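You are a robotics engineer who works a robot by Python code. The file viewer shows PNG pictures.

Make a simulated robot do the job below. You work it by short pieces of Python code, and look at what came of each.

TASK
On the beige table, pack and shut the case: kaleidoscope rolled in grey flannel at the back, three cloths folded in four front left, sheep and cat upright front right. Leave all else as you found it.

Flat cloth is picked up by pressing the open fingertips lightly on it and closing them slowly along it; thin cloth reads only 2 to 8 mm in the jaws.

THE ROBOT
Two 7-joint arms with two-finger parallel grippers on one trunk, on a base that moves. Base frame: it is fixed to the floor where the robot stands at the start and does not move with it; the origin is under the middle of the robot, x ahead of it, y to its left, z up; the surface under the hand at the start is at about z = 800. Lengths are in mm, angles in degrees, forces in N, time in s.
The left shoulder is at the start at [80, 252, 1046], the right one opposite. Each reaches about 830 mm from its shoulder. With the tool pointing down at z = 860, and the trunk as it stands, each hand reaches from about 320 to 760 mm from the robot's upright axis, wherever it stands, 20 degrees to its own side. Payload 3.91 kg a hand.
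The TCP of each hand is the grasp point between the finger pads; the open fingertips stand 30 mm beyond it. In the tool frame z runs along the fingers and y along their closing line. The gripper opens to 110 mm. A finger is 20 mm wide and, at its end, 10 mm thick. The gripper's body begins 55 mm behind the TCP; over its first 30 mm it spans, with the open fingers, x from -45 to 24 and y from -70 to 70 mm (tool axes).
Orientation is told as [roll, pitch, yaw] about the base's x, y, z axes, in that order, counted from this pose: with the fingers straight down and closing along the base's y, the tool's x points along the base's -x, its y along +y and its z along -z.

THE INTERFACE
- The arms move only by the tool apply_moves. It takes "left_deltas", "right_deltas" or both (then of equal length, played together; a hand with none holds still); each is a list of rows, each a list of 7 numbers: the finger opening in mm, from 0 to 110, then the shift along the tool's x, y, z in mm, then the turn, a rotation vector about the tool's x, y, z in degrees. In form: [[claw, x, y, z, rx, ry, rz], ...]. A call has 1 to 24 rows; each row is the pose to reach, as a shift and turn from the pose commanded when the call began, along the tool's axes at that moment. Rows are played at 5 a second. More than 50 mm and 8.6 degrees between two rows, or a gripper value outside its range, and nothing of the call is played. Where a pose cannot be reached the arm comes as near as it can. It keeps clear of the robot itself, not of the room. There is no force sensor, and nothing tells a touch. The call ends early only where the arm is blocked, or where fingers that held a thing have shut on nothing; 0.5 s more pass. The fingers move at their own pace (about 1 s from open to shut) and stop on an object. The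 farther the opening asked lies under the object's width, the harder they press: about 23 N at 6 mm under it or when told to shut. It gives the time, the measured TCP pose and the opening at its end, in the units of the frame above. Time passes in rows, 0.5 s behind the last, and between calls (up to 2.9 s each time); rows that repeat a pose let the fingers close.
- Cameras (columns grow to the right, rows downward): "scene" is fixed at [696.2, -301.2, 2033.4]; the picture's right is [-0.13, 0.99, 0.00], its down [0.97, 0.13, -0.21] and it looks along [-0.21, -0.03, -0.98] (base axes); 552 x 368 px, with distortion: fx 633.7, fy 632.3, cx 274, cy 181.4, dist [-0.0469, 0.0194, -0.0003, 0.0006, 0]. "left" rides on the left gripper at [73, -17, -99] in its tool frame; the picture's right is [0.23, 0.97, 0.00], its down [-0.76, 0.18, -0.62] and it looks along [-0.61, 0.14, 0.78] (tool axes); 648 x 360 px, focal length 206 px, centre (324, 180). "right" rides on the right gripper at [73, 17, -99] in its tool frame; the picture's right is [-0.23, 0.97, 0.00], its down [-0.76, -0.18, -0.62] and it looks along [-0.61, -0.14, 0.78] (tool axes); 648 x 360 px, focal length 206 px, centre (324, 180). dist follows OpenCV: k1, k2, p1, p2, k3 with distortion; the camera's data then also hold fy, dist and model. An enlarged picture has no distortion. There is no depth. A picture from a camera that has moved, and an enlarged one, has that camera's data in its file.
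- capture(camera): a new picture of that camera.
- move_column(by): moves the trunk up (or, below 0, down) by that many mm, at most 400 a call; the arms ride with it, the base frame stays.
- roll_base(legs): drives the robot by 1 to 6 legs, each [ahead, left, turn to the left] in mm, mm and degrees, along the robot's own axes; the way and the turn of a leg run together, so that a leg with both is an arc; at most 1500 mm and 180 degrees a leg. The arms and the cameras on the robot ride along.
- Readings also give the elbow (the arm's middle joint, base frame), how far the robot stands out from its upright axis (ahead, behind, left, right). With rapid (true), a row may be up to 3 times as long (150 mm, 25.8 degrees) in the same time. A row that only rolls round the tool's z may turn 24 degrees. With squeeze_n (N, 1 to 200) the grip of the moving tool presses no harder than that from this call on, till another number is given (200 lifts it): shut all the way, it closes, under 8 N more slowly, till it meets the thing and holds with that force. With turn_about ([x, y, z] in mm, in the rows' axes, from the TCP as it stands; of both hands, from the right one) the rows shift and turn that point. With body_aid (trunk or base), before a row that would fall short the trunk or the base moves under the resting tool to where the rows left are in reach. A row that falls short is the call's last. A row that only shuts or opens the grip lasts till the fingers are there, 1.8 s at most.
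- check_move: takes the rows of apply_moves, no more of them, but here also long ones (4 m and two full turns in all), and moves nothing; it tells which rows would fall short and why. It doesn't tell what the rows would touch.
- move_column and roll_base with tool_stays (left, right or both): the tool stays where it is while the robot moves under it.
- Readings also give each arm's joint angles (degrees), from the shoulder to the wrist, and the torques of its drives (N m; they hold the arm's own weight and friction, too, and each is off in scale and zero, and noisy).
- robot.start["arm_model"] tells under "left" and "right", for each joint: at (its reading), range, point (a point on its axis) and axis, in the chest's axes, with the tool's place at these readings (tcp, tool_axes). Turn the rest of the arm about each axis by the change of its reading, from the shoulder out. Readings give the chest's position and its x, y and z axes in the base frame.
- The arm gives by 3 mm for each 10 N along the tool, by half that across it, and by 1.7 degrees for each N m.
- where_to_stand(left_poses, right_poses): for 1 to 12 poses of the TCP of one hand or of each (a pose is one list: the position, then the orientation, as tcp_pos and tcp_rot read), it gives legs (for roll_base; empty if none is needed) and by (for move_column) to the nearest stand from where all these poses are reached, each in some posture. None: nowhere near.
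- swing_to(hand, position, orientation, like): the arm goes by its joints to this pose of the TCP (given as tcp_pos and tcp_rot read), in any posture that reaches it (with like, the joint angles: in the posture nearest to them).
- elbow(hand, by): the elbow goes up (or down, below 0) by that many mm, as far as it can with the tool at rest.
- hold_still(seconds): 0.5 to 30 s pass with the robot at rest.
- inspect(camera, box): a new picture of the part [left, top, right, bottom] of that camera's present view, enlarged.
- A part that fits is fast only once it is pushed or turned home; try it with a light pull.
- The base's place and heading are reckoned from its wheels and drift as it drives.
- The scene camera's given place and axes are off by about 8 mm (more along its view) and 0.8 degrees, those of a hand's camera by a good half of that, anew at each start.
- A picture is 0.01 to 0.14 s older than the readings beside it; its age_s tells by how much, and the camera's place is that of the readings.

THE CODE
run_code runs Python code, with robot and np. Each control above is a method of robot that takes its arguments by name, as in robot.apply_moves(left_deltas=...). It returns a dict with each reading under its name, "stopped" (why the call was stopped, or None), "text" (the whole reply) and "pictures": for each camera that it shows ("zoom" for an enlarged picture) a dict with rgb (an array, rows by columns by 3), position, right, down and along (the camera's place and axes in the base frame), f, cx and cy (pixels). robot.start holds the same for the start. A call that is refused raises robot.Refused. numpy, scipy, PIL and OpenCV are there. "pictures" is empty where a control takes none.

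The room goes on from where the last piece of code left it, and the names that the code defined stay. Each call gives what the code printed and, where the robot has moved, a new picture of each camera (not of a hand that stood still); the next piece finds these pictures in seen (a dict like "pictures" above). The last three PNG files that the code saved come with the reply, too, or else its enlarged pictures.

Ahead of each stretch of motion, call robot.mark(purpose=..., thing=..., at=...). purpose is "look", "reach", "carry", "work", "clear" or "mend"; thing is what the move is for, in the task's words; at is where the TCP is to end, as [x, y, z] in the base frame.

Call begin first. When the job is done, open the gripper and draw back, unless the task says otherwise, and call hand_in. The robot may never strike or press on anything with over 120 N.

Request:
begin()

```text
The code runs in /workdir/runs/start0.
clock: 0.0
left_tcp_pos: [433.2, -15.1, 1034.5]
left_tcp_rot: [-0.1, -0.2, 0.4]
left_gripper_width: 109.9
left_joint angles: [146.0, 11.0, -85.3, 95.0, -67.0, 96.6, -93.4]
left_joint torques: [17.13, 3.87, 8.88, -1.95, -0.14, -0.05, -0.11]
left_elbow: [384.9, 286.1, 1177.0]
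right_tcp_pos: [361.4, -480.0, 958.7]
right_tcp_rot: [-0.2, -0.5, -0.2]
right_gripper_width: 109.9
right_joint angles: [52.0, 115.7, -17.1, 119.4, 112.6, -80.9, 19.8]
right_joint torques: [5.49, 12.36, 6.75, -2.76, 0.02, -0.13, -0.02]
right_elbow: [63.1, -556.0, 1184.2]
trunk travel left (down, up): [-307.0, 207.0]
robot x, y, heading: [-1.4, -1.2, -0.1]
stands out: [480.0, 310.0, 340.0, 630.0]
chest position: [62.9, -0.0, 1056.8]
chest axes: [[0.8366, 0.0, -0.5478], [0.0, 1.0, 0.0], [0.5478, 0.0, 0.8366]]
at 0 s; pictures: scene, right, left
```

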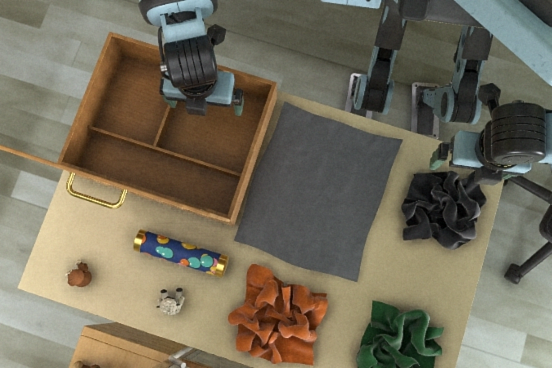

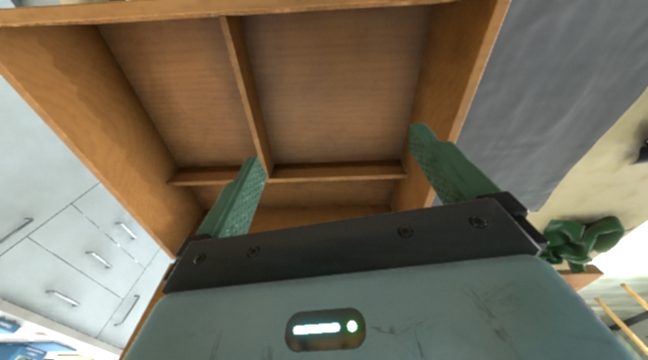

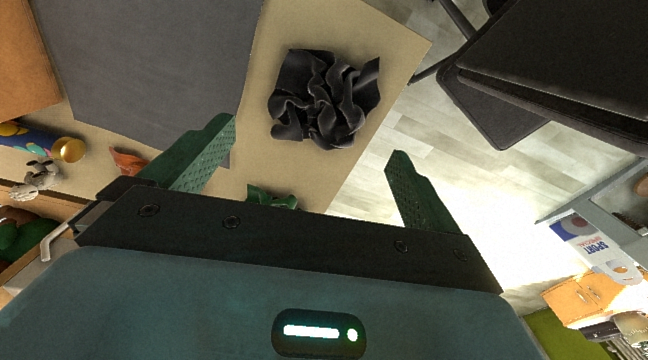

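```python
from PIL import Image
import cv2, json
print(robot.start.keys())
print(robot.start['text'])
print(robot.start['arm_model'])
for k,v in robot.start['pictures'].items():
    print(k,{a:(b if a!='rgb' else b.shape) for a,b in v.items()})
r=robot.capture(camera='scene')
im=Image.fromarray(r['pictures']['scene']['rgb']).resize((1656,1104),Image.LANCZOS); im.save('s.png')
```

```text
dict_keys(['stopped', 'text', 'clock', 'left_tcp_pos', 'left_tcp_rot', 'left_gripper_width', 'left_joint angles', 'left_joint torques', 'left_elbow', 'right_tcp_pos', 'right_tcp_rot', 'right_gripper_width', 'right_joint angles', 'right_joint torques', 'right_elbow', 'trunk travel left (down, up)', 'robot x, y, heading', 'stands out', 'chest position', 'chest axes', 'pictures', 'arm_model'])
clock: 0.0
left_tcp_pos: [433.2, -15.1, 1034.5]
left_tcp_rot: [-0.1, -0.2, 0.4]
left_gripper_width: 109.9
left_joint angles: [146.0, 11.0, -85.3, 95.0, -67.0, 96.6, -93.4]
left_joint torques: [17.13, 3.87, 8.88, -1.95, -0.14, -0.05, -0.11]
left_elbow: [384.9, 286.1, 1177.0]
right_tcp_pos: [361.4, -480.0, 958.7]
right_tcp_rot: [-0.2, -0.5, -0.2]
right_gripper_width: 109.9
right_joint angles: [52.0, 115.7, -17.1, 119.4, 112.6, -80.9, 19.8]
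right_joint torques: [5.49, 12.36, 6.75, -2.76, 0.02, -0.13, -0.02]
right_elbow: [63.1, -556.0, 1184.2]
trunk travel left (down, up): [-307.0, 207.0]
robot x, y, heading: [-1.4, -1.2, -0.1]
stands out: [480.0, 310.0, 340.0, 630.0]
chest position: [62.9, -0.0, 1056.8]
chest axes: [[0.8366, 0.0, -0.5478], [0.0, 1.0, 0.0], [0.5478, 0.0, 0.8366]]
{'left': {'at': [146.0, 11.04, -85.25, 94.96, -66.96, 96.63, -93.41], 'range': [[-66.0, 170.0], [-23.0, 147.0], [-147.0, 147.0], [2.0, 144.0], [-164.0, 164.0], [-115.0, 115.0], [-172.0, 172.0]], 'point': [[20.0, 182.0, 0.0], [20.0, 252.0, 0.0], [74.8, 271.1, 81.2], [203.8, 286.4, 276.9], [219.4, 192.2, 314.9], [217.4, -14.8, 342.7], [247.7, -14.9, 296.8]], 'axis': [[0.0, -1.0, 0.0], [-0.829, 0.0, 0.5592], [-0.5489, -0.1916, -0.8136], [0.835, -0.0812, -0.5442], [0.0094, 0.991, -0.1334], [0.8331, 0.066, 0.5492], [-0.5504, 0.0012, 0.8349]], 'slides': [False, False, False, False, False, False, False], 'tcp': [322.0, -15.1, 184.1], 'tool_axes': [[-0.8349, -0.0065, -0.5504], [-0.0048, 1.0, -0.0046], [0.5504, -0.0012, -0.8349]]}, 'right': {'at': [51.96, 115.68, -17.11, 119.44, 112.55, -80.85, 19.84], 'range': [[-66.0, 170.0], [-23.0, 147.0], [-147.0, 147.0], [2.0, 144.0], [-164.0, 164.0], [-115.0, 115.0], [-172.0, 172.0]], 'point': [[20.0, -182.0, 0.0], [20.0, -252.0, 0.0], [-14.1, -342.0, 26.7], [-69.6, -555.8, 106.5], [18.0, -548.6, 159.8], [198.1, -479.2, 239.6], [228.6, -479.4, 193.8]], 'axis': [[0.0, -1.0, 0.0], [-0.6162, 0.0, -0.7876], [-0.3413, -0.9012, 0.267], [-0.4972, 0.4142, 0.7624], [0.8624, 0.3319, 0.3821], [0.2783, -0.9416, 0.1898], [0.5546, -0.0039, -0.8321]], 'slides': [False, False, False, False, False, False, False], 'tcp': [303.5, -480.0, 81.5], 'tool_axes': [[-0.8321, 0.0027, -0.5546], [0.0044, 1.0, -0.0017], [0.5546, -0.0039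, -0.8321]]}}
scene {'position': array([ 696.2, -301.2, 2033.4]), 'right': array([-0.129 ,  0.9916,  0.    ]), 'down': array([ 0.97  ,  0.1262, -0.2079]), 'along': array([-0.2061, -0.0268, -0.9782]), 'f': 633.7, 'cx': 274.0, 'cy': 181.4, 'fy': 632.3, 'dist': array([-0.0469,  0.0194, -0.0003,  0.0006,  0.    ]), 'model': 'radial', 'age_s': 0.065, 'rgb': (368, 552, 3)}
right {'position': array([ 286.8, -462.1, 1056.4]), 'right': array([ 0.228 ,  0.9736, -0.002 ]), 'down': array([ 0.7572, -0.176 ,  0.629 ]), 'along': array([ 0.612 , -0.145 , -0.7774]), 'f': 206.3, 'cx': 324.0, 'cy': 180.0, 'age_s': 0.014, 'rgb': (360, 648, 3)}
left {'position': array([ 360. ,  -32.9, 1132.6]), 'right': array([-0.2354,  0.9719, -0.0014]), 'down': array([0.759 , 0.1847, 0.6243]), 'along': array([ 0.607 ,  0.146 , -0.7812]), 'f': 206.3, 'cx': 324.0, 'cy': 180.0, 'age_s': 0.017, 'rgb': (360, 648, 3)}
at 0 s; pictures: s.png
```

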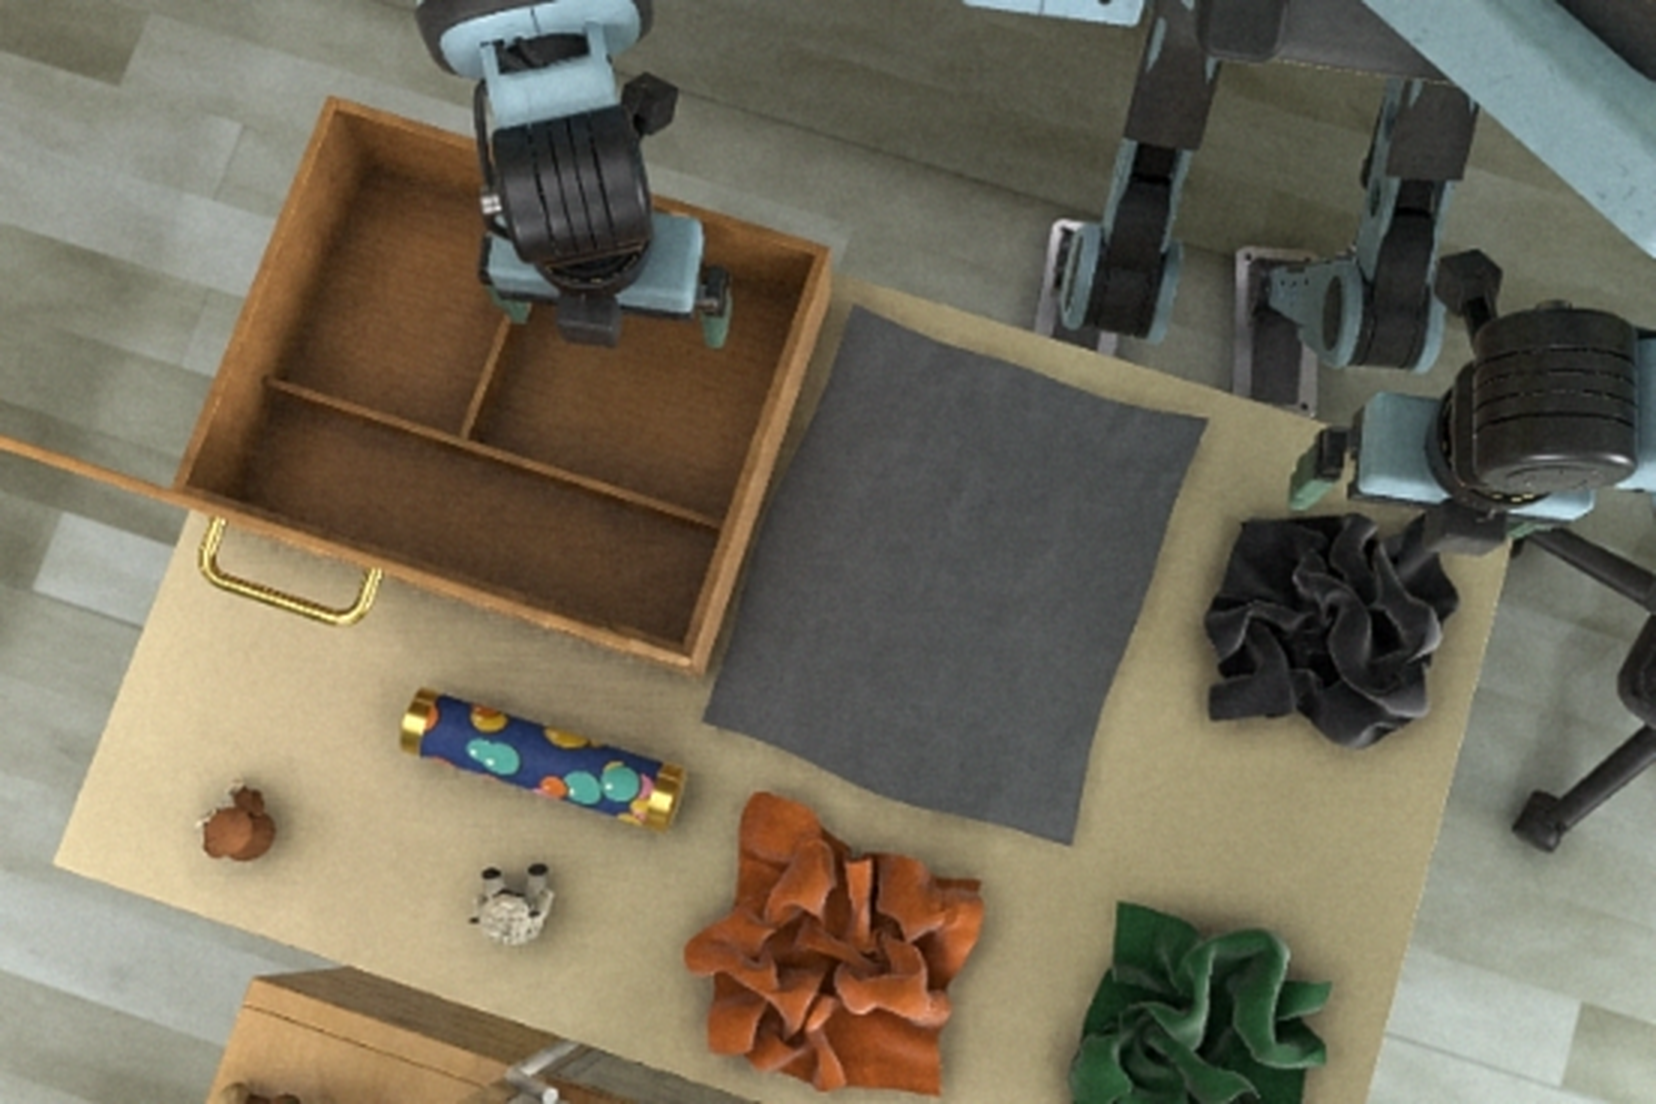

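```python
def zoom(cam,box,name=None):
    r=robot.inspect(camera=cam,box=box); p=r['pictures']['zoom']
    if name: Image.fromarray(p['rgb']).save(name)
    return p
z1=zoom('scene',[0,10,290,240],'a.png')
z2=zoom('scene',[30,210,250,340],'b.png')
z3=zoom('scene',[210,150,510,368],'c.png')
print({a:(b if a!='rgb' else b.shape) for a,b in z1.items()})
```

```text
{'position': array([ 696.2, -301.2, 2033.4]), 'right': array([-0.129 ,  0.9916,  0.    ]), 'down': array([ 0.97  ,  0.1262, -0.2079]), 'along': array([-0.2061, -0.0268, -0.9782]), 'f': 1012.3, 'cx': 450.3, 'cy': 277.3, 'age_s': 0.065, 'rgb': (372, 552, 3)}
at 0 s; pictures: a.png, b.png, c.png
```

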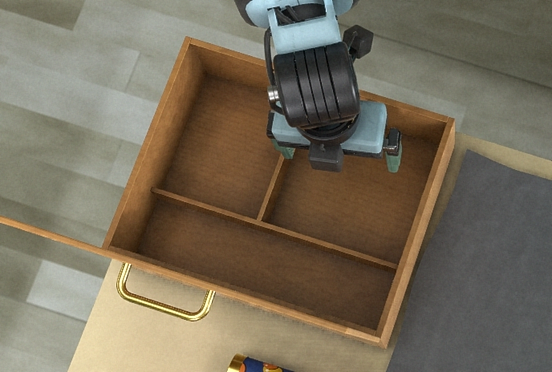

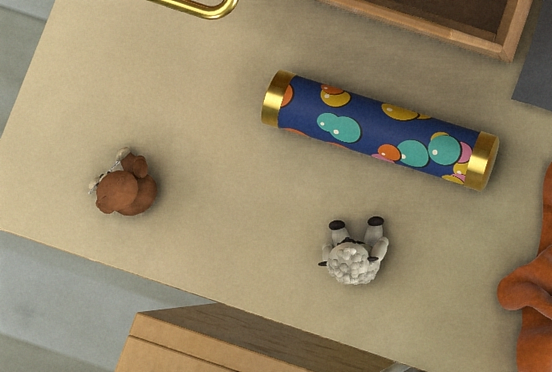

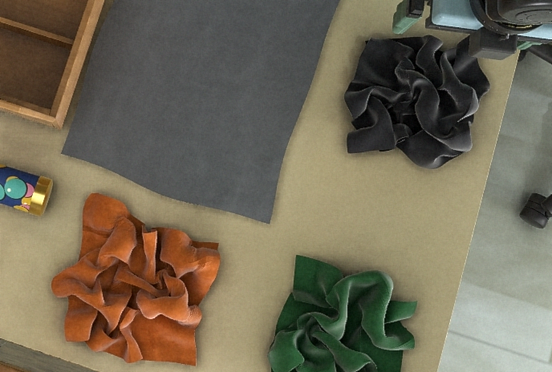

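```python
from scipy.spatial.transform import Rotation as Rot
np.set_printoptions(precision=1,suppress=True,linewidth=160)
def ray(p,uv):
    uv=np.array(uv,float)
    if 'dist' in p:
        K=np.array([[p['f'],0,p['cx']],[0,p['fy'],p['cy']],[0,0,1]])
        x,y=cv2.undistortPoints(uv.reshape(1,1,2),K,np.array(p['dist'],float)).ravel()
    else:
        x=(uv[0]-p['cx'])/p['f']; y=(uv[1]-p['cy'])/p['f']
    d=np.array(p['along'])+x*np.array(p['right'])+y*np.array(p['down'])
    return np.array(p['position'],float),d/np.linalg.norm(d)
def bp(p,uv,z=800):
    o,d=ray(p,uv); return o+d*(z-o[2])/d[2]
def proj(p,P):
    v=np.array(P,float)-p['position']
    c=np.array([v@p['right'],v@p['down'],v@p['along']])
    if 'dist' in p:
        K=np.array([[p['f'],0,p['cx']],[0,p['fy'],p['cy']],[0,0,1]])
        return cv2.projectPoints(c.reshape(1,3),np.zeros(3),np.zeros(3),K,np.array(p['dist'],float))[0].ravel()
    return np.array([p['cx']+p['f']*c[0]/c[2],p['cy']+p['f']*c[1]/c[2]])
def tri(*obs):
    A=np.zeros((3,3));b=np.zeros(3);R=[]
    for p,uv in obs:
        o,d=ray(p,uv);M=np.eye(3)-np.outer(d,d);A+=M;b+=M@o;R.append((o,M))
    X=np.linalg.solve(A,b)
    return X,[round(float(np.linalg.norm(M@(X-o))),1) for o,M in R]
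S0=robot.start['pictures']['scene'];L0=robot.start['pictures']['left'];R0=robot.start['pictures']['right']
def s3(u,v): return ((u+.5)/3-.5,(v+.5)/3-.5)
for n,uv in dict(tabFR=(55,862),tabNL=(1510,540),tabN=(1320,424),tabL=(1370,1100),tabN2=(835,277),tabR=(190,515),tabF=(860,1100),fl1=(855,306),fl2=(1208,420),fl3=(1073,845),fl4=(704,720),black=(1330,630),green=(1200,1020),orange=(840,950),cat=(240,825),sheep=(512,910),k1=(410,720),k2=(678,798)).items():
    print(n,bp(S0,s3(*uv)))
for n,uv in dict(c1=(331,97),c2=(829,248),c3=(704,672),c4=(172,490)).items():
    print(n,[bp(S0,s3(*uv),z) for z in (850,880,910)])
Image.fromarray(L0['rgb']).resize((1296,720),Image.LANCZOS).save('a.png')
Image.fromarray(R0['rgb']).resize((1296,720),Image.LANCZOS).save('b.png')
```

```text
tabFR [ 708.4 -800.1  800. ]
tabNL [373.7 119.  800. ]
tabN [310.1 -13.5 800. ]
tabL [746.5  52.  800. ]
tabN2 [ 248.8 -351.1  800. ]
tabR [ 470.5 -757.7  800. ]
tabF [ 786.7 -266.1  800. ]
fl1 [ 267.8 -334.9  800. ]
fl2 [317.2 -88.9 800. ]
fl3 [ 611.4 -150.2  800. ]
fl4 [ 561.9 -396.8  800. ]
black [450.    3.6 800. ]
green [710.7 -58.9 800. ]
orange [ 696.5 -290.3  800. ]
cat [ 668.9 -685.   800. ]
sheep [ 698.9 -501.3  800. ]
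k1 [ 587.  -587.1  800. ]
k2 [ 614.3 -406.3  800. ]
c1 [array([ 182.8, -702.5,  850. ]), array([ 195.8, -692.3,  880. ]), array([ 208.8, -682.1,  910. ])]
c2 [array([ 247.4, -355.6,  850. ]), array([ 258.8, -354.2,  880. ]), array([ 270.1, -352.8,  910. ])]
c3 [array([ 537.4, -397.2,  850. ]), array([ 541.4, -394.7,  880. ]), array([ 545.4, -392.3,  910. ])]
c4 [array([ 464.9, -754.1,  850. ]), array([ 470.7, -742.7,  880. ]), array([ 476.6, -731.2,  910. ])]
at 0 s; pictures: a.png, b.png
```

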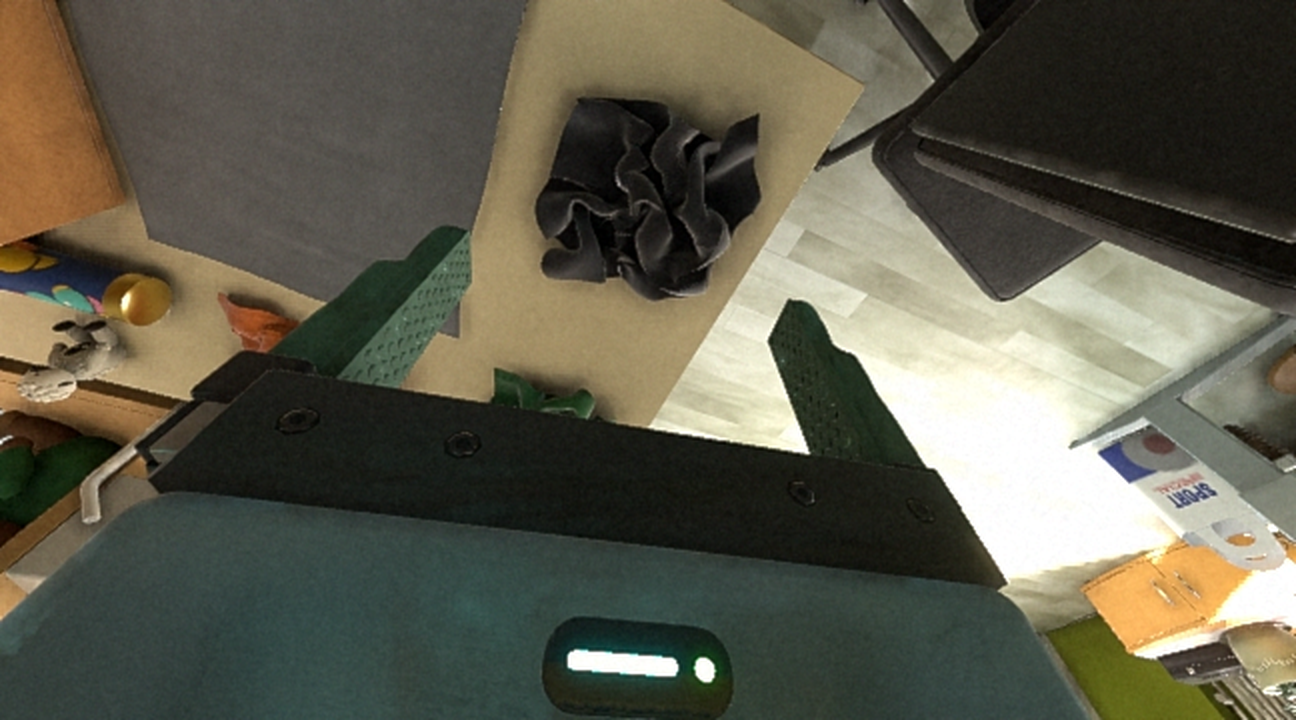

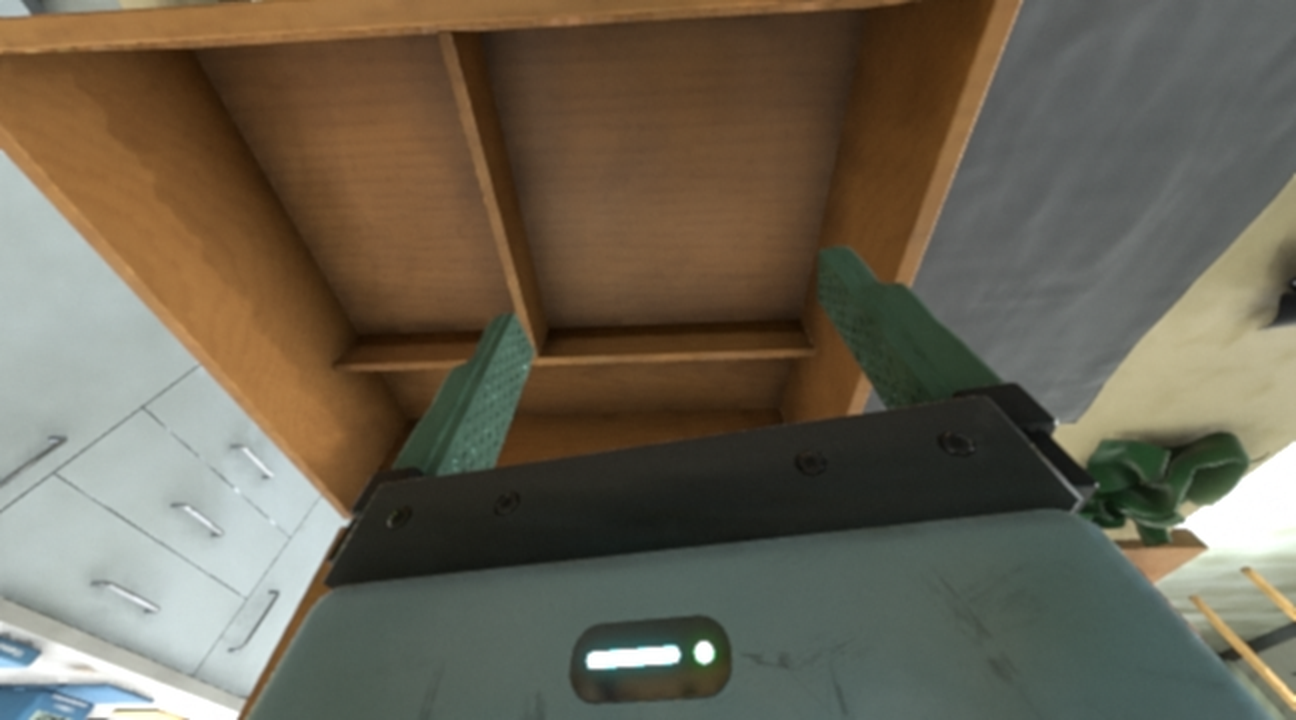

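```python
def s2(u,v): return ((u+.5)/2-.5,(v+.5)/2-.5)
print('fl4',tri((S0,s3(704,720)),(L0,s2(148,238))))
print('fl3',tri((S0,s3(1073,845)),(L0,s2(459,336)),(R0,s2(1078,421))))
print('green',tri((S0,s3(1117,902)),(L0,s2(495,369))))
print('orange',tri((S0,s3(757,793)),(L0,s2(220,293))))
print('black',tri((S0,s3(1243,521)),(L0,s2(578,98))))
print('tab corner',bp(L0,s2(864,86)))
print('divT',tri((S0,s3(463,438)),(R0,s2(535,358))))
print('divR',tri((S0,s3(264,380)),(R0,s2(335,367))))
print('divL',tri((S0,s3(716,524)),(R0,s2(815,352))))
print('c3 bot',tri((S0,s3(708,675)),(L0,s2(125,203))), bp(L0,s2(125,203)))
print('c4',tri((S0,s3(186,484)),(R0,s2(348,515))))
z1=zoom('scene',[0,120,140,220],'a.png')
z2=zoom('scene',[130,170,270,250],'b.png')
z3=zoom('left',[0,90,130,230],'c.png')
```

```text
fl4 (array([ 570.4, -390.5,  820.6]), [7.7, 7.7])
fl3 (array([ 619.7, -156.9,  814.6]), [8.7, 3.1, 9.9])
green (array([ 645.6, -120.1,  822.7]), [1.9, 1.9])
orange (array([ 610.8, -350.8,  823.5]), [6.2, 6.2])
black (array([398. , -67.7, 850.1]), [2.3, 2.3])
tab corner [354.2 114.5 800. ]
divT (array([ 413.9, -563.3,  873.6]), [4.5, 4.5])
divR (array([ 395.8, -696. ,  864.3]), [10.1, 10.1])
divL (array([ 447. , -402.3,  871.8]), [1.2, 1.2])
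c3 bot (array([ 542. , -391.9,  822.2]), [8.1, 8.1]) [ 561.3 -411.2  800. ]
c4 (array([ 478.1, -715. ,  914.2]), [8.0, 8.0])
at 0 s; pictures: a.png, b.png, c.png
```

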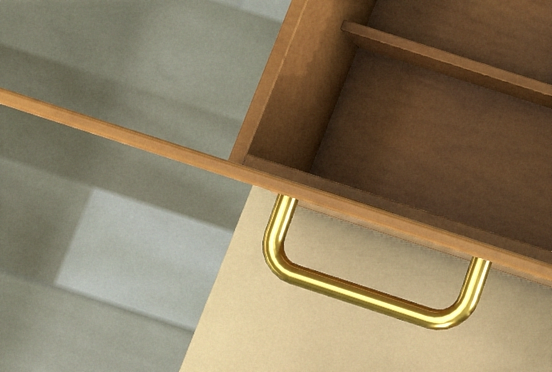

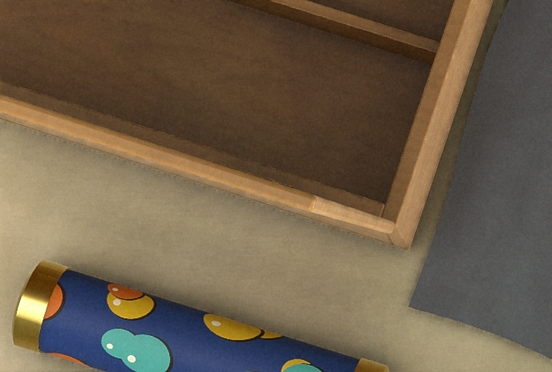

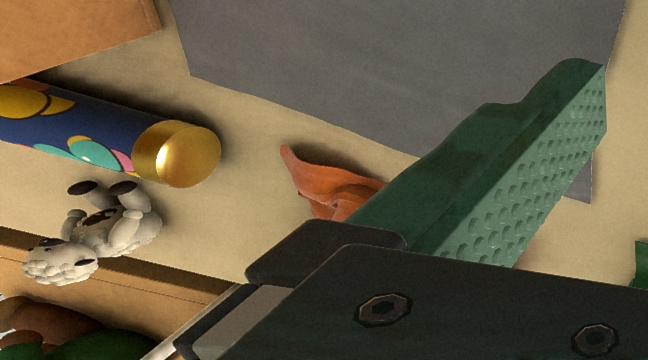

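```python
def Rtool(rot):
    return Rot.from_euler('xyz',rot,degrees=True).as_matrix()@np.diag([-1.,1,-1])
st=robot.start
def tip(st,h,sgn,x=0,z=30,dy=5):
    R=Rtool(st[h+'_tcp_rot']); return np.array(st[h+'_tcp_pos'])+R@np.array([x,sgn*(st[h+'_gripper_width']/2+dy),z])
from PIL import ImageDraw
def show(p,name,pts=(),k=2,grid=0):
    im=Image.fromarray(p['rgb']); im=im.resize((im.width*k,im.height*k),Image.LANCZOS); d=ImageDraw.Draw(im)
    for P in pts:
        u,v=(proj(p,P)+.5)*k-.5; d.ellipse([u-2,v-2,u+2,v+2],outline=(255,0,0))
    im.save(name)
def tipbox(st,h): return [tip(st,h,s,x,30,dy) for s in(-1,1) for x in(-10,10) for dy in (0,10)]
zA=zoom('scene',[150,65,255,135]); show(zA,'a.png',tipbox(st,'right'))
zB=zoom('scene',[420,120,525,190]); show(zB,'b.png',tipbox(st,'left'))
show(L0,'c.png',tipbox(st,'left'))
```

```text
at 0 s; pictures: a.png, b.png, c.png
```

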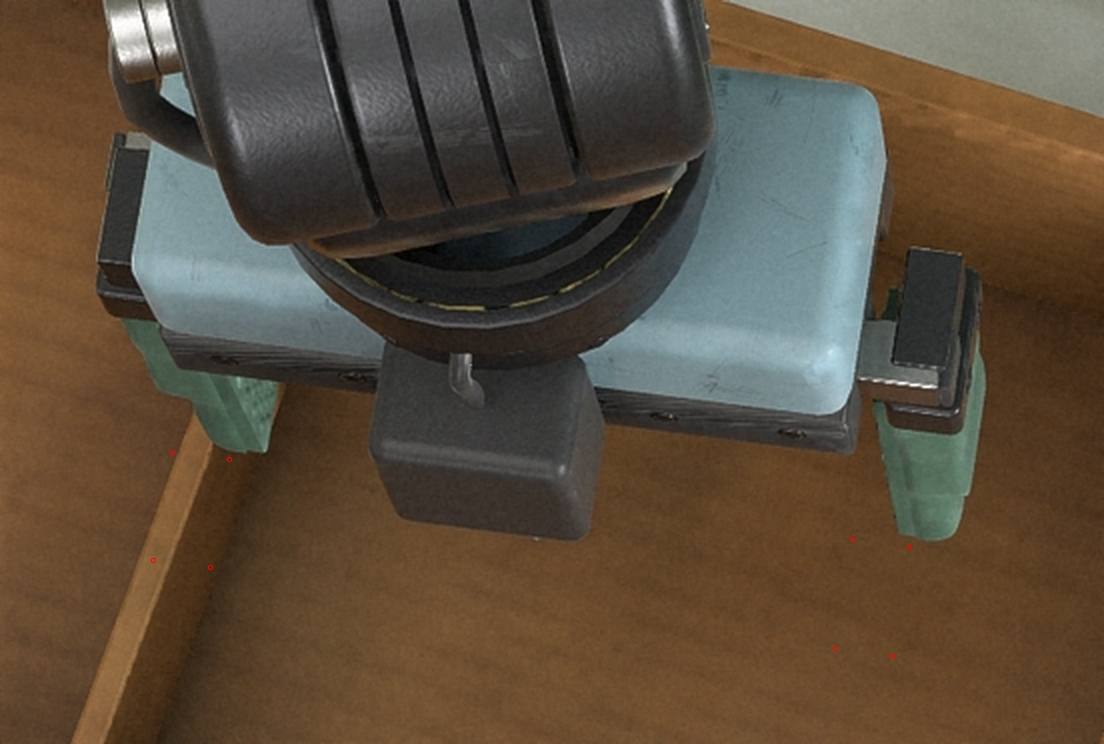

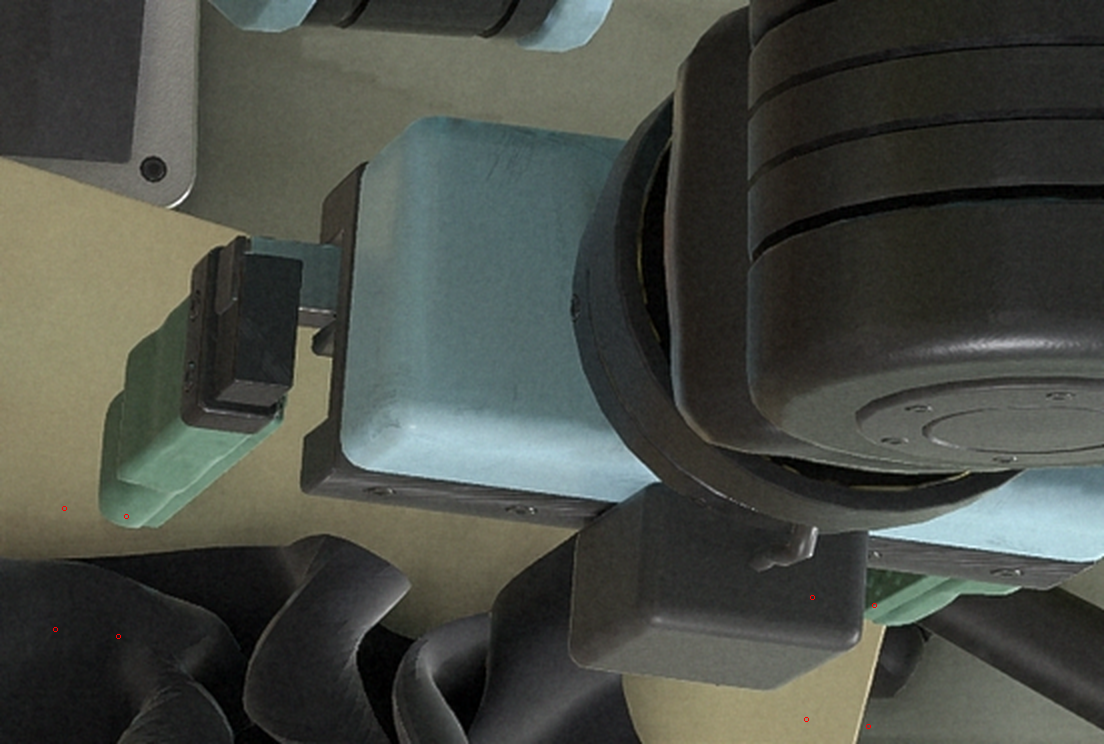

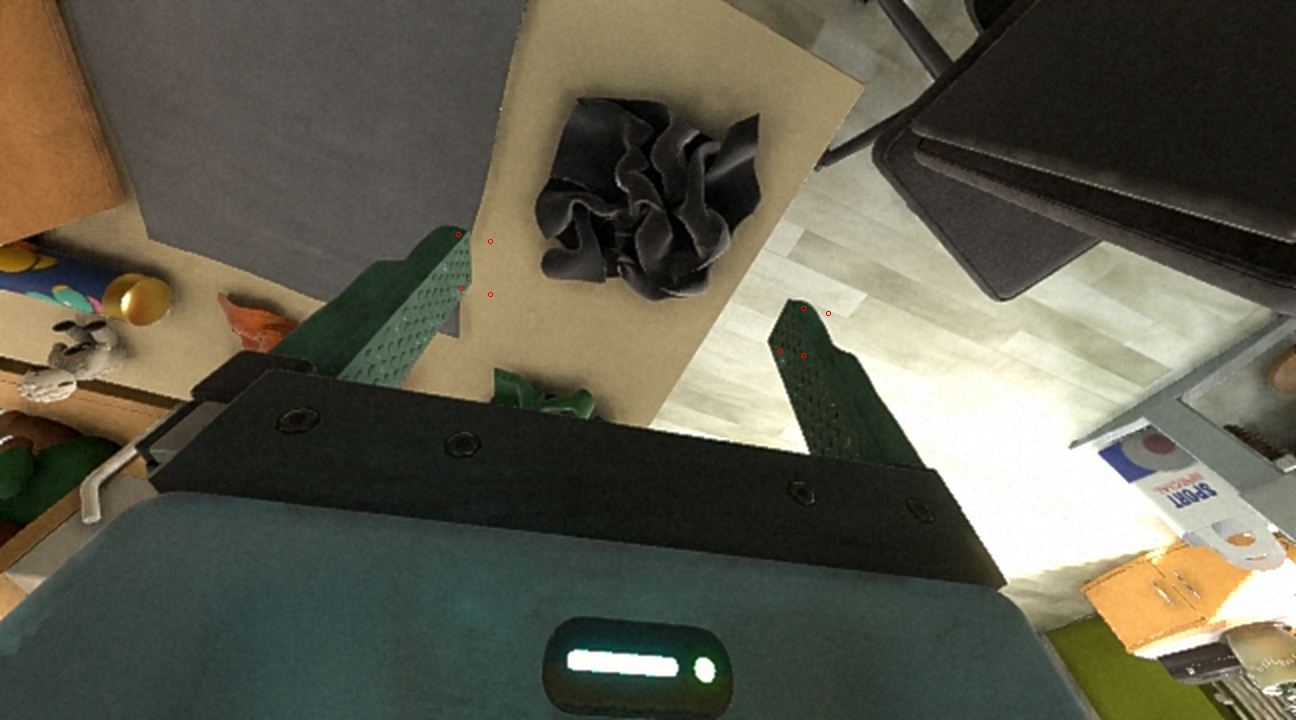

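```python
zL=zoom('left',[200,95,440,195]); show(zL,'a.png',tipbox(st,'left'))
zR=zoom('right',[220,105,460,205]); show(zR,'b.png',tipbox(st,'right'))
zR2=zoom('right',[480,170,648,280]); show(zR2,'c.png')
```

```text
at 0 s; pictures: a.png, b.png, c.png
```

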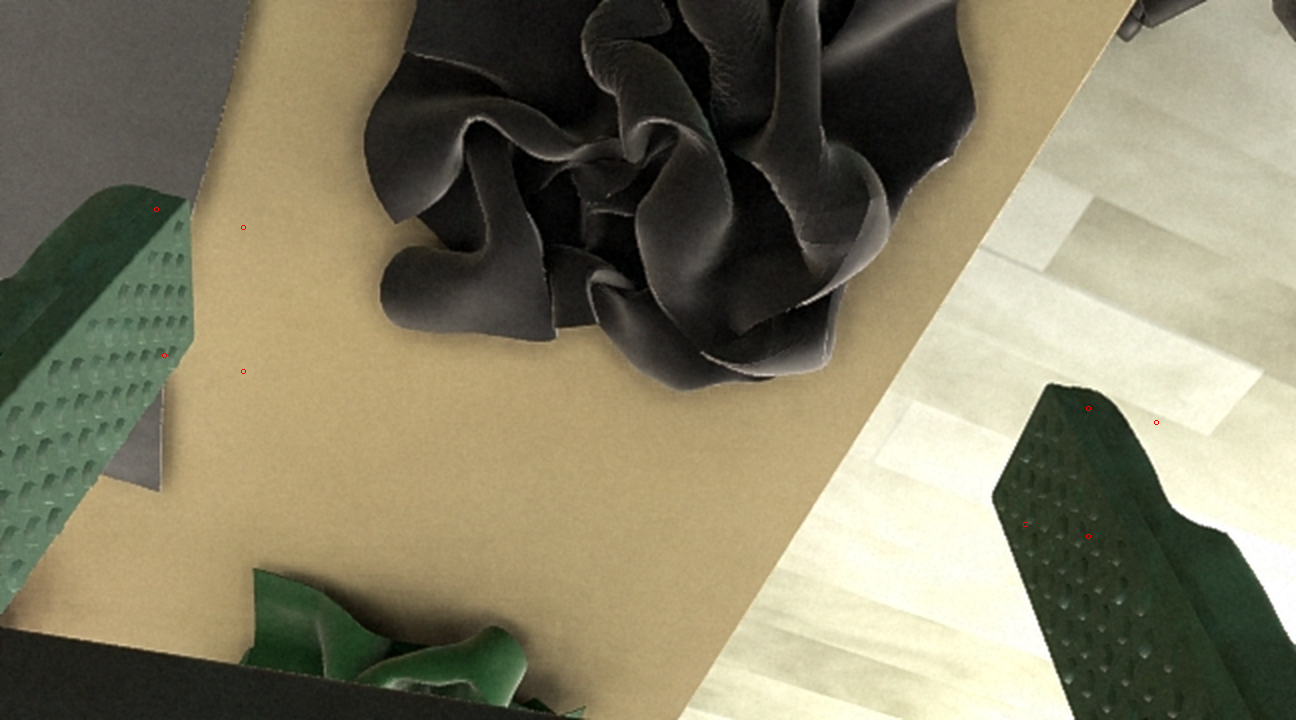

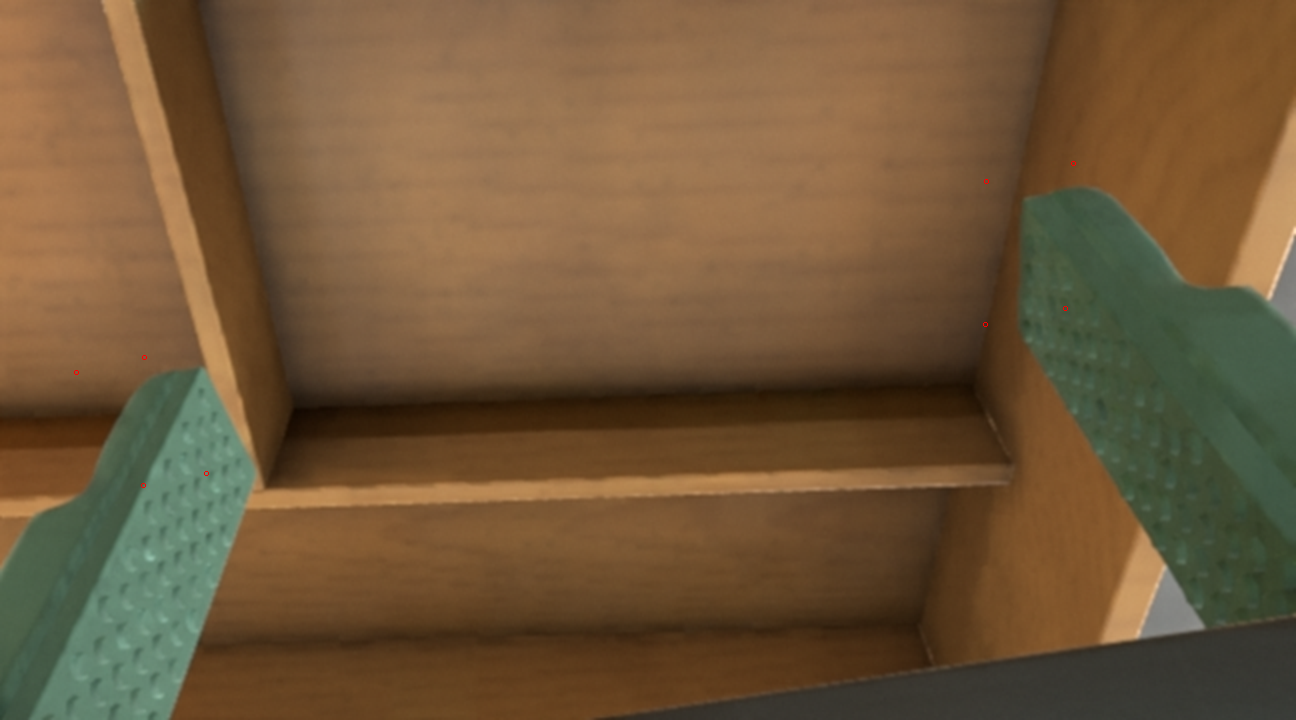

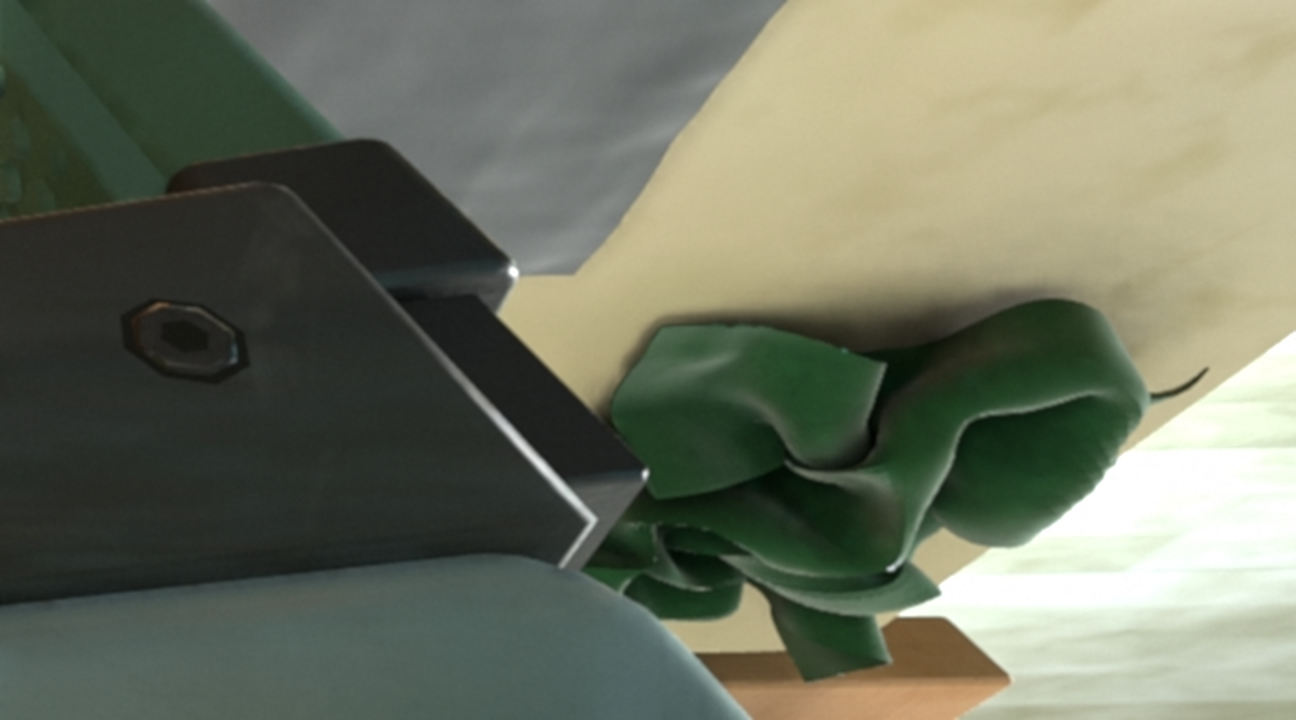

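```python
zK=zoom('scene',[385,160,505,255]); 
def gam(p,name,g=0.6,k=2):
    q=dict(p); q['rgb']=(255*(p['rgb']/255.)**g).astype(np.uint8); show(q,name,k=k)
gam(zK,'a.png')
zO=zoom('scene',[215,255,345,368]); show(zO,'b.png')
zG=zoom('scene',[340,270,470,368]); gam(zG,'c.png',.7)
```

```text
at 0 s; pictures: a.png, b.png, c.png
```

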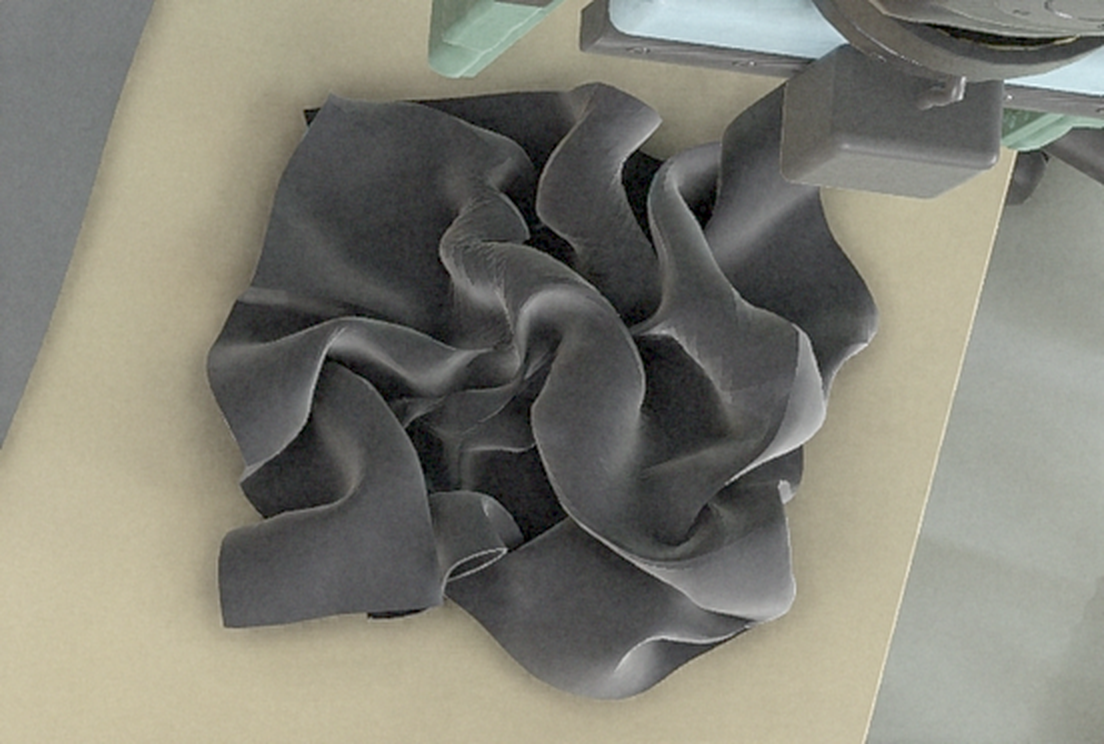

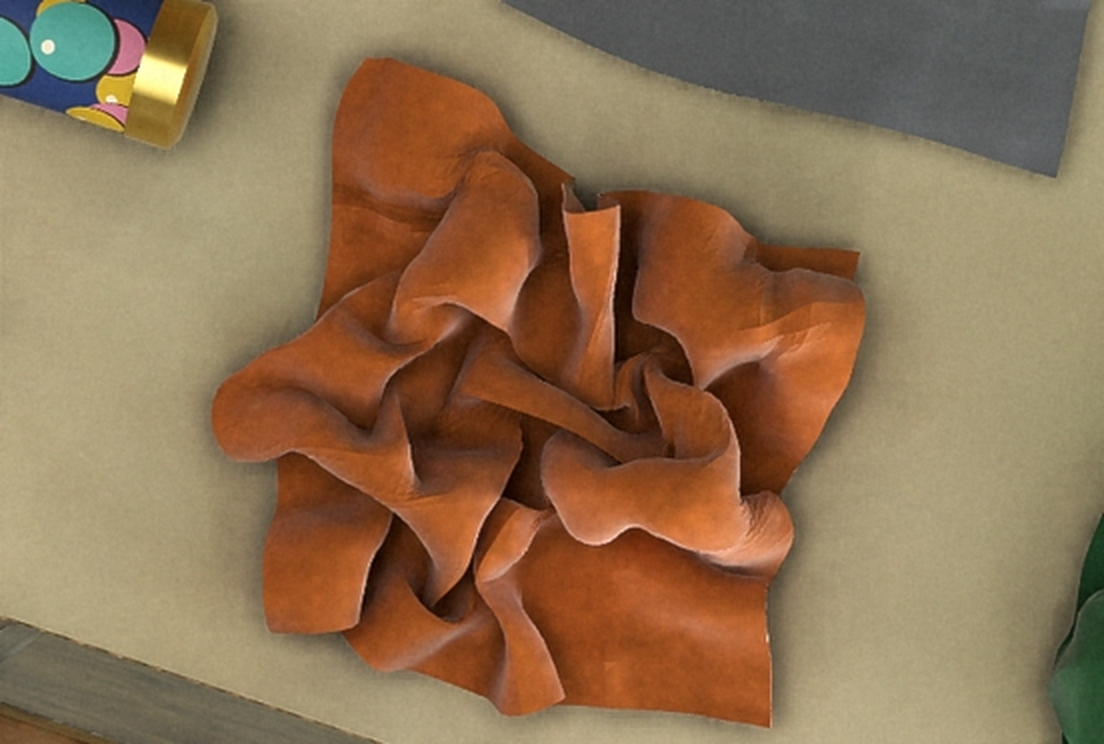

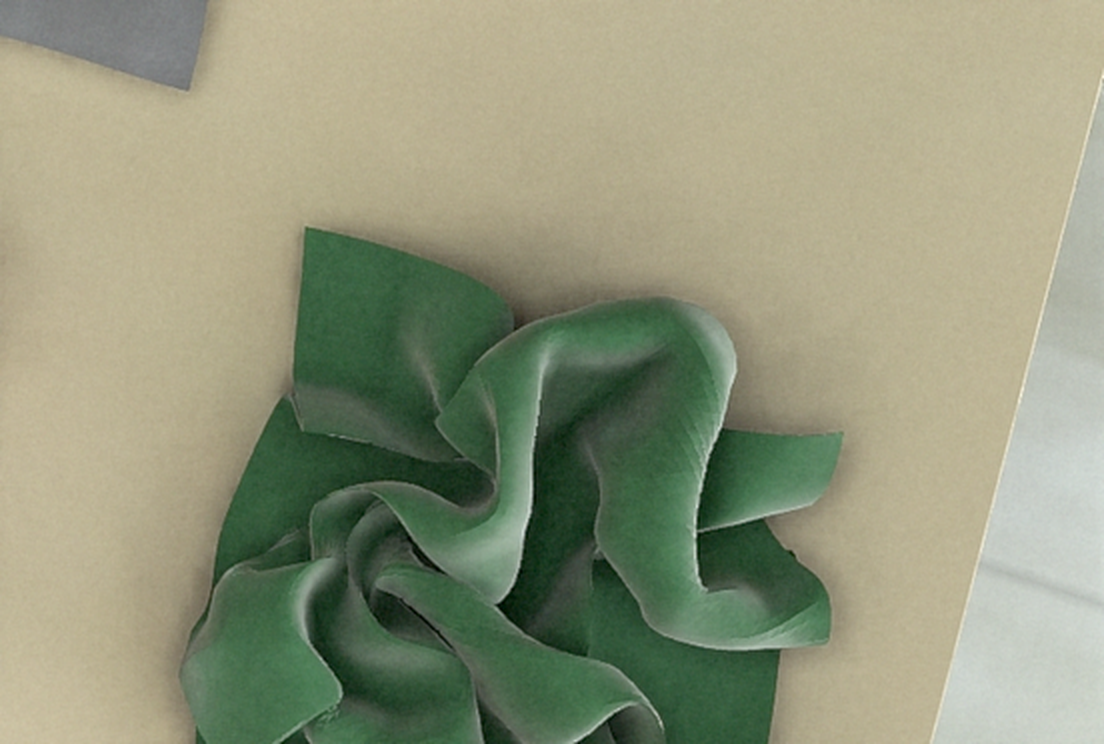

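```python
from scipy.optimize import least_squares
CAL={'scene':np.zeros(6),'left':np.zeros(6),'right':np.zeros(6)}
def fixp(p,cam,c=None):
    c=CAL[cam] if c is None else c
    A=np.array([p['right'],p['down'],p['along']]).T
    U_,_,V_=np.linalg.svd(A);A=U_@V_
    q=dict(p); q['position']=np.array(p['position'])+A@c[:3]
    B=A@Rot.from_rotvec(np.radians(c[3:])).as_matrix()
    q['right'],q['down'],q['along']=B.T
    return q
def padc(st,h,s,x): return tip(st,h,s,x,30,0)
known=[] # (pic,cam,uv,P,hand,sigma_mm)
for s,x,uv in[(-1,10,(188,198)),(-1,-10,(193,340)),(1,10,(1048,384)),(1,-10,(993,498))]: known.append((zL,'left',s2(*uv),padc(st,'left',s,x),None,.5))
for s,x,uv in[(-1,10,(203,369)),(-1,-10,(254,477)),(1,10,(1024,199)),(1,-10,(1022,335))]: known.append((zR,'right',s2(*uv),padc(st,'right',s,x),None,.5))
for s,uv in[(-1,(265,453)),(1,(897,534))]: known.append((zA,'scene',s2(*uv),padc(st,'right',s,-10),None,2))
for s,uv in[(-1,(157,526)),(1,(870,622))]: known.append((zB,'scene',s2(*uv),padc(st,'left',s,-10),None,2))
shared={
'fl3':[(zL,'left',s2(160,490)),(zR2,'right',s2(575,273)),(zG,'scene',s2(189,91))],
'g1':[(zL,'left',s2(254,569)),(zR2,'right',s2(662,325)),(zG,'scene',s2(306,227))],
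'g2':[(zL,'left',s2(585,707)),(zR2,'right',s2(1207,369)),(zG,'scene',s2(843,432))],
'fl4':[(z3,'left',(190,75)),(z2,'scene',(410,306))],
'divT':[(zR,'right',s2(258,490)),(S0,'scene',s3(464,436))],
'divL':[(zR,'right',s2(1010,474)),(z2,'scene',(436,57))],
'divR':[(R0,'right',s2(335,367)),(z1,'scene',(345,26))],
'bk':[(zL,'left',s2(556,340)),(zK,'scene',s2(440,604))],
'bk2':[(zL,'left',s2(404,53)),(zK,'scene',s2(237,300))],
}
def perp(p,uv,P):
    o,d=ray(p,uv); v=P-o; return v-d*(v@d)
def solve(known,shared):
    names=list(shared); cams=['scene','left','right']
    X0=[tri(*[(fixp(p,c),uv) for p,c,uv in shared[n]])[0] for n in names]
    def res(x):
        C={c:x[6*i:6*i+6] for i,c in enumerate(cams)}; r=[]
        for c in cams: r+=list(C[c]/(np.array([6,6,10,.6,.6,.6]) if c=='scene' else np.array([4,4,4,.45,.45,.45])))
        for p,c,uv,P,h,sg in known: r+=list(perp(fixp(p,c,C[c]),uv,P)/sg)
        for i,n in enumerate(names):
            for p,c,uv in shared[n]: r+=list(perp(fixp(p,c,C[c]),uv,x[18+3*i:21+3*i])/1.5)
        return np.array(r)
    s=least_squares(res,np.r_[np.concatenate([CAL[c] for c in cams]),np.ravel(X0)])
    for i,c in enumerate(cams): CAL[c]=s.x[6*i:6*i+6]; print(c,np.round(CAL[c],2).tolist())
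    for p,c,uv,P,h,sg in known: print(c,perp(fixp(p,c),uv,P),end='; ')
    print()
    for i,n in enumerate(names): print(n,tri(*[(fixp(p,c),uv) for p,c,uv in shared[n]]))
solve(known,shared)
```

```text
scene [-3.75, 1.37, -2.4, -0.94, -0.2, -0.2]
left [7.59, 3.47, 1.78, 0.03, -0.68, 0.01]
right [-6.47, 0.04, -3.82, 0.32, 0.14, -0.4]
left [-0.2  0.1 -0.1]; left [0.4 0.3 0.1]; left [-0.5  0.2 -0.2]; left [ 0.4 -0.2  0.1]; right [-0.6 -0.2 -0.2]; right [0.2 0.2 0. ]; right [0.1 0.2 0.1]; right [ 0.3 -0.2  0.2]; scene [-0.6 -1.3  0.4]; scene [-0.1 -2.5  0.3]; scene [-0.   0.9  0.2]; scene [-1.5 -3.1 -0.7]; 
fl3 (array([ 635.6, -155.6,  804.2]), [0.3, 0.6, 0.5])
g1 (array([ 665.9, -122.2,  803.9]), [0.5, 0.6, 0.5])
g2 (array([698.4,  14.4, 816.8]), [0.7, 1.0, 0.4])
fl4 (array([ 587.9, -401.2,  807.8]), [0.5, 0.5])
divT (array([ 428.8, -577.2,  849.7]), [0.3, 0.3])
divL (array([ 468.1, -401.5,  844.9]), [2.3, 2.3])
divR (array([ 408.6, -713.5,  846.3]), [0.1, 0.1])
bk (array([532.5, -25.2, 820.5]), [0.5, 0.5])
bk2 (array([461.3, -80.2, 809.9]), [0.4, 0.4])
at 0 s; pictures: none, as the robot has not moved
```

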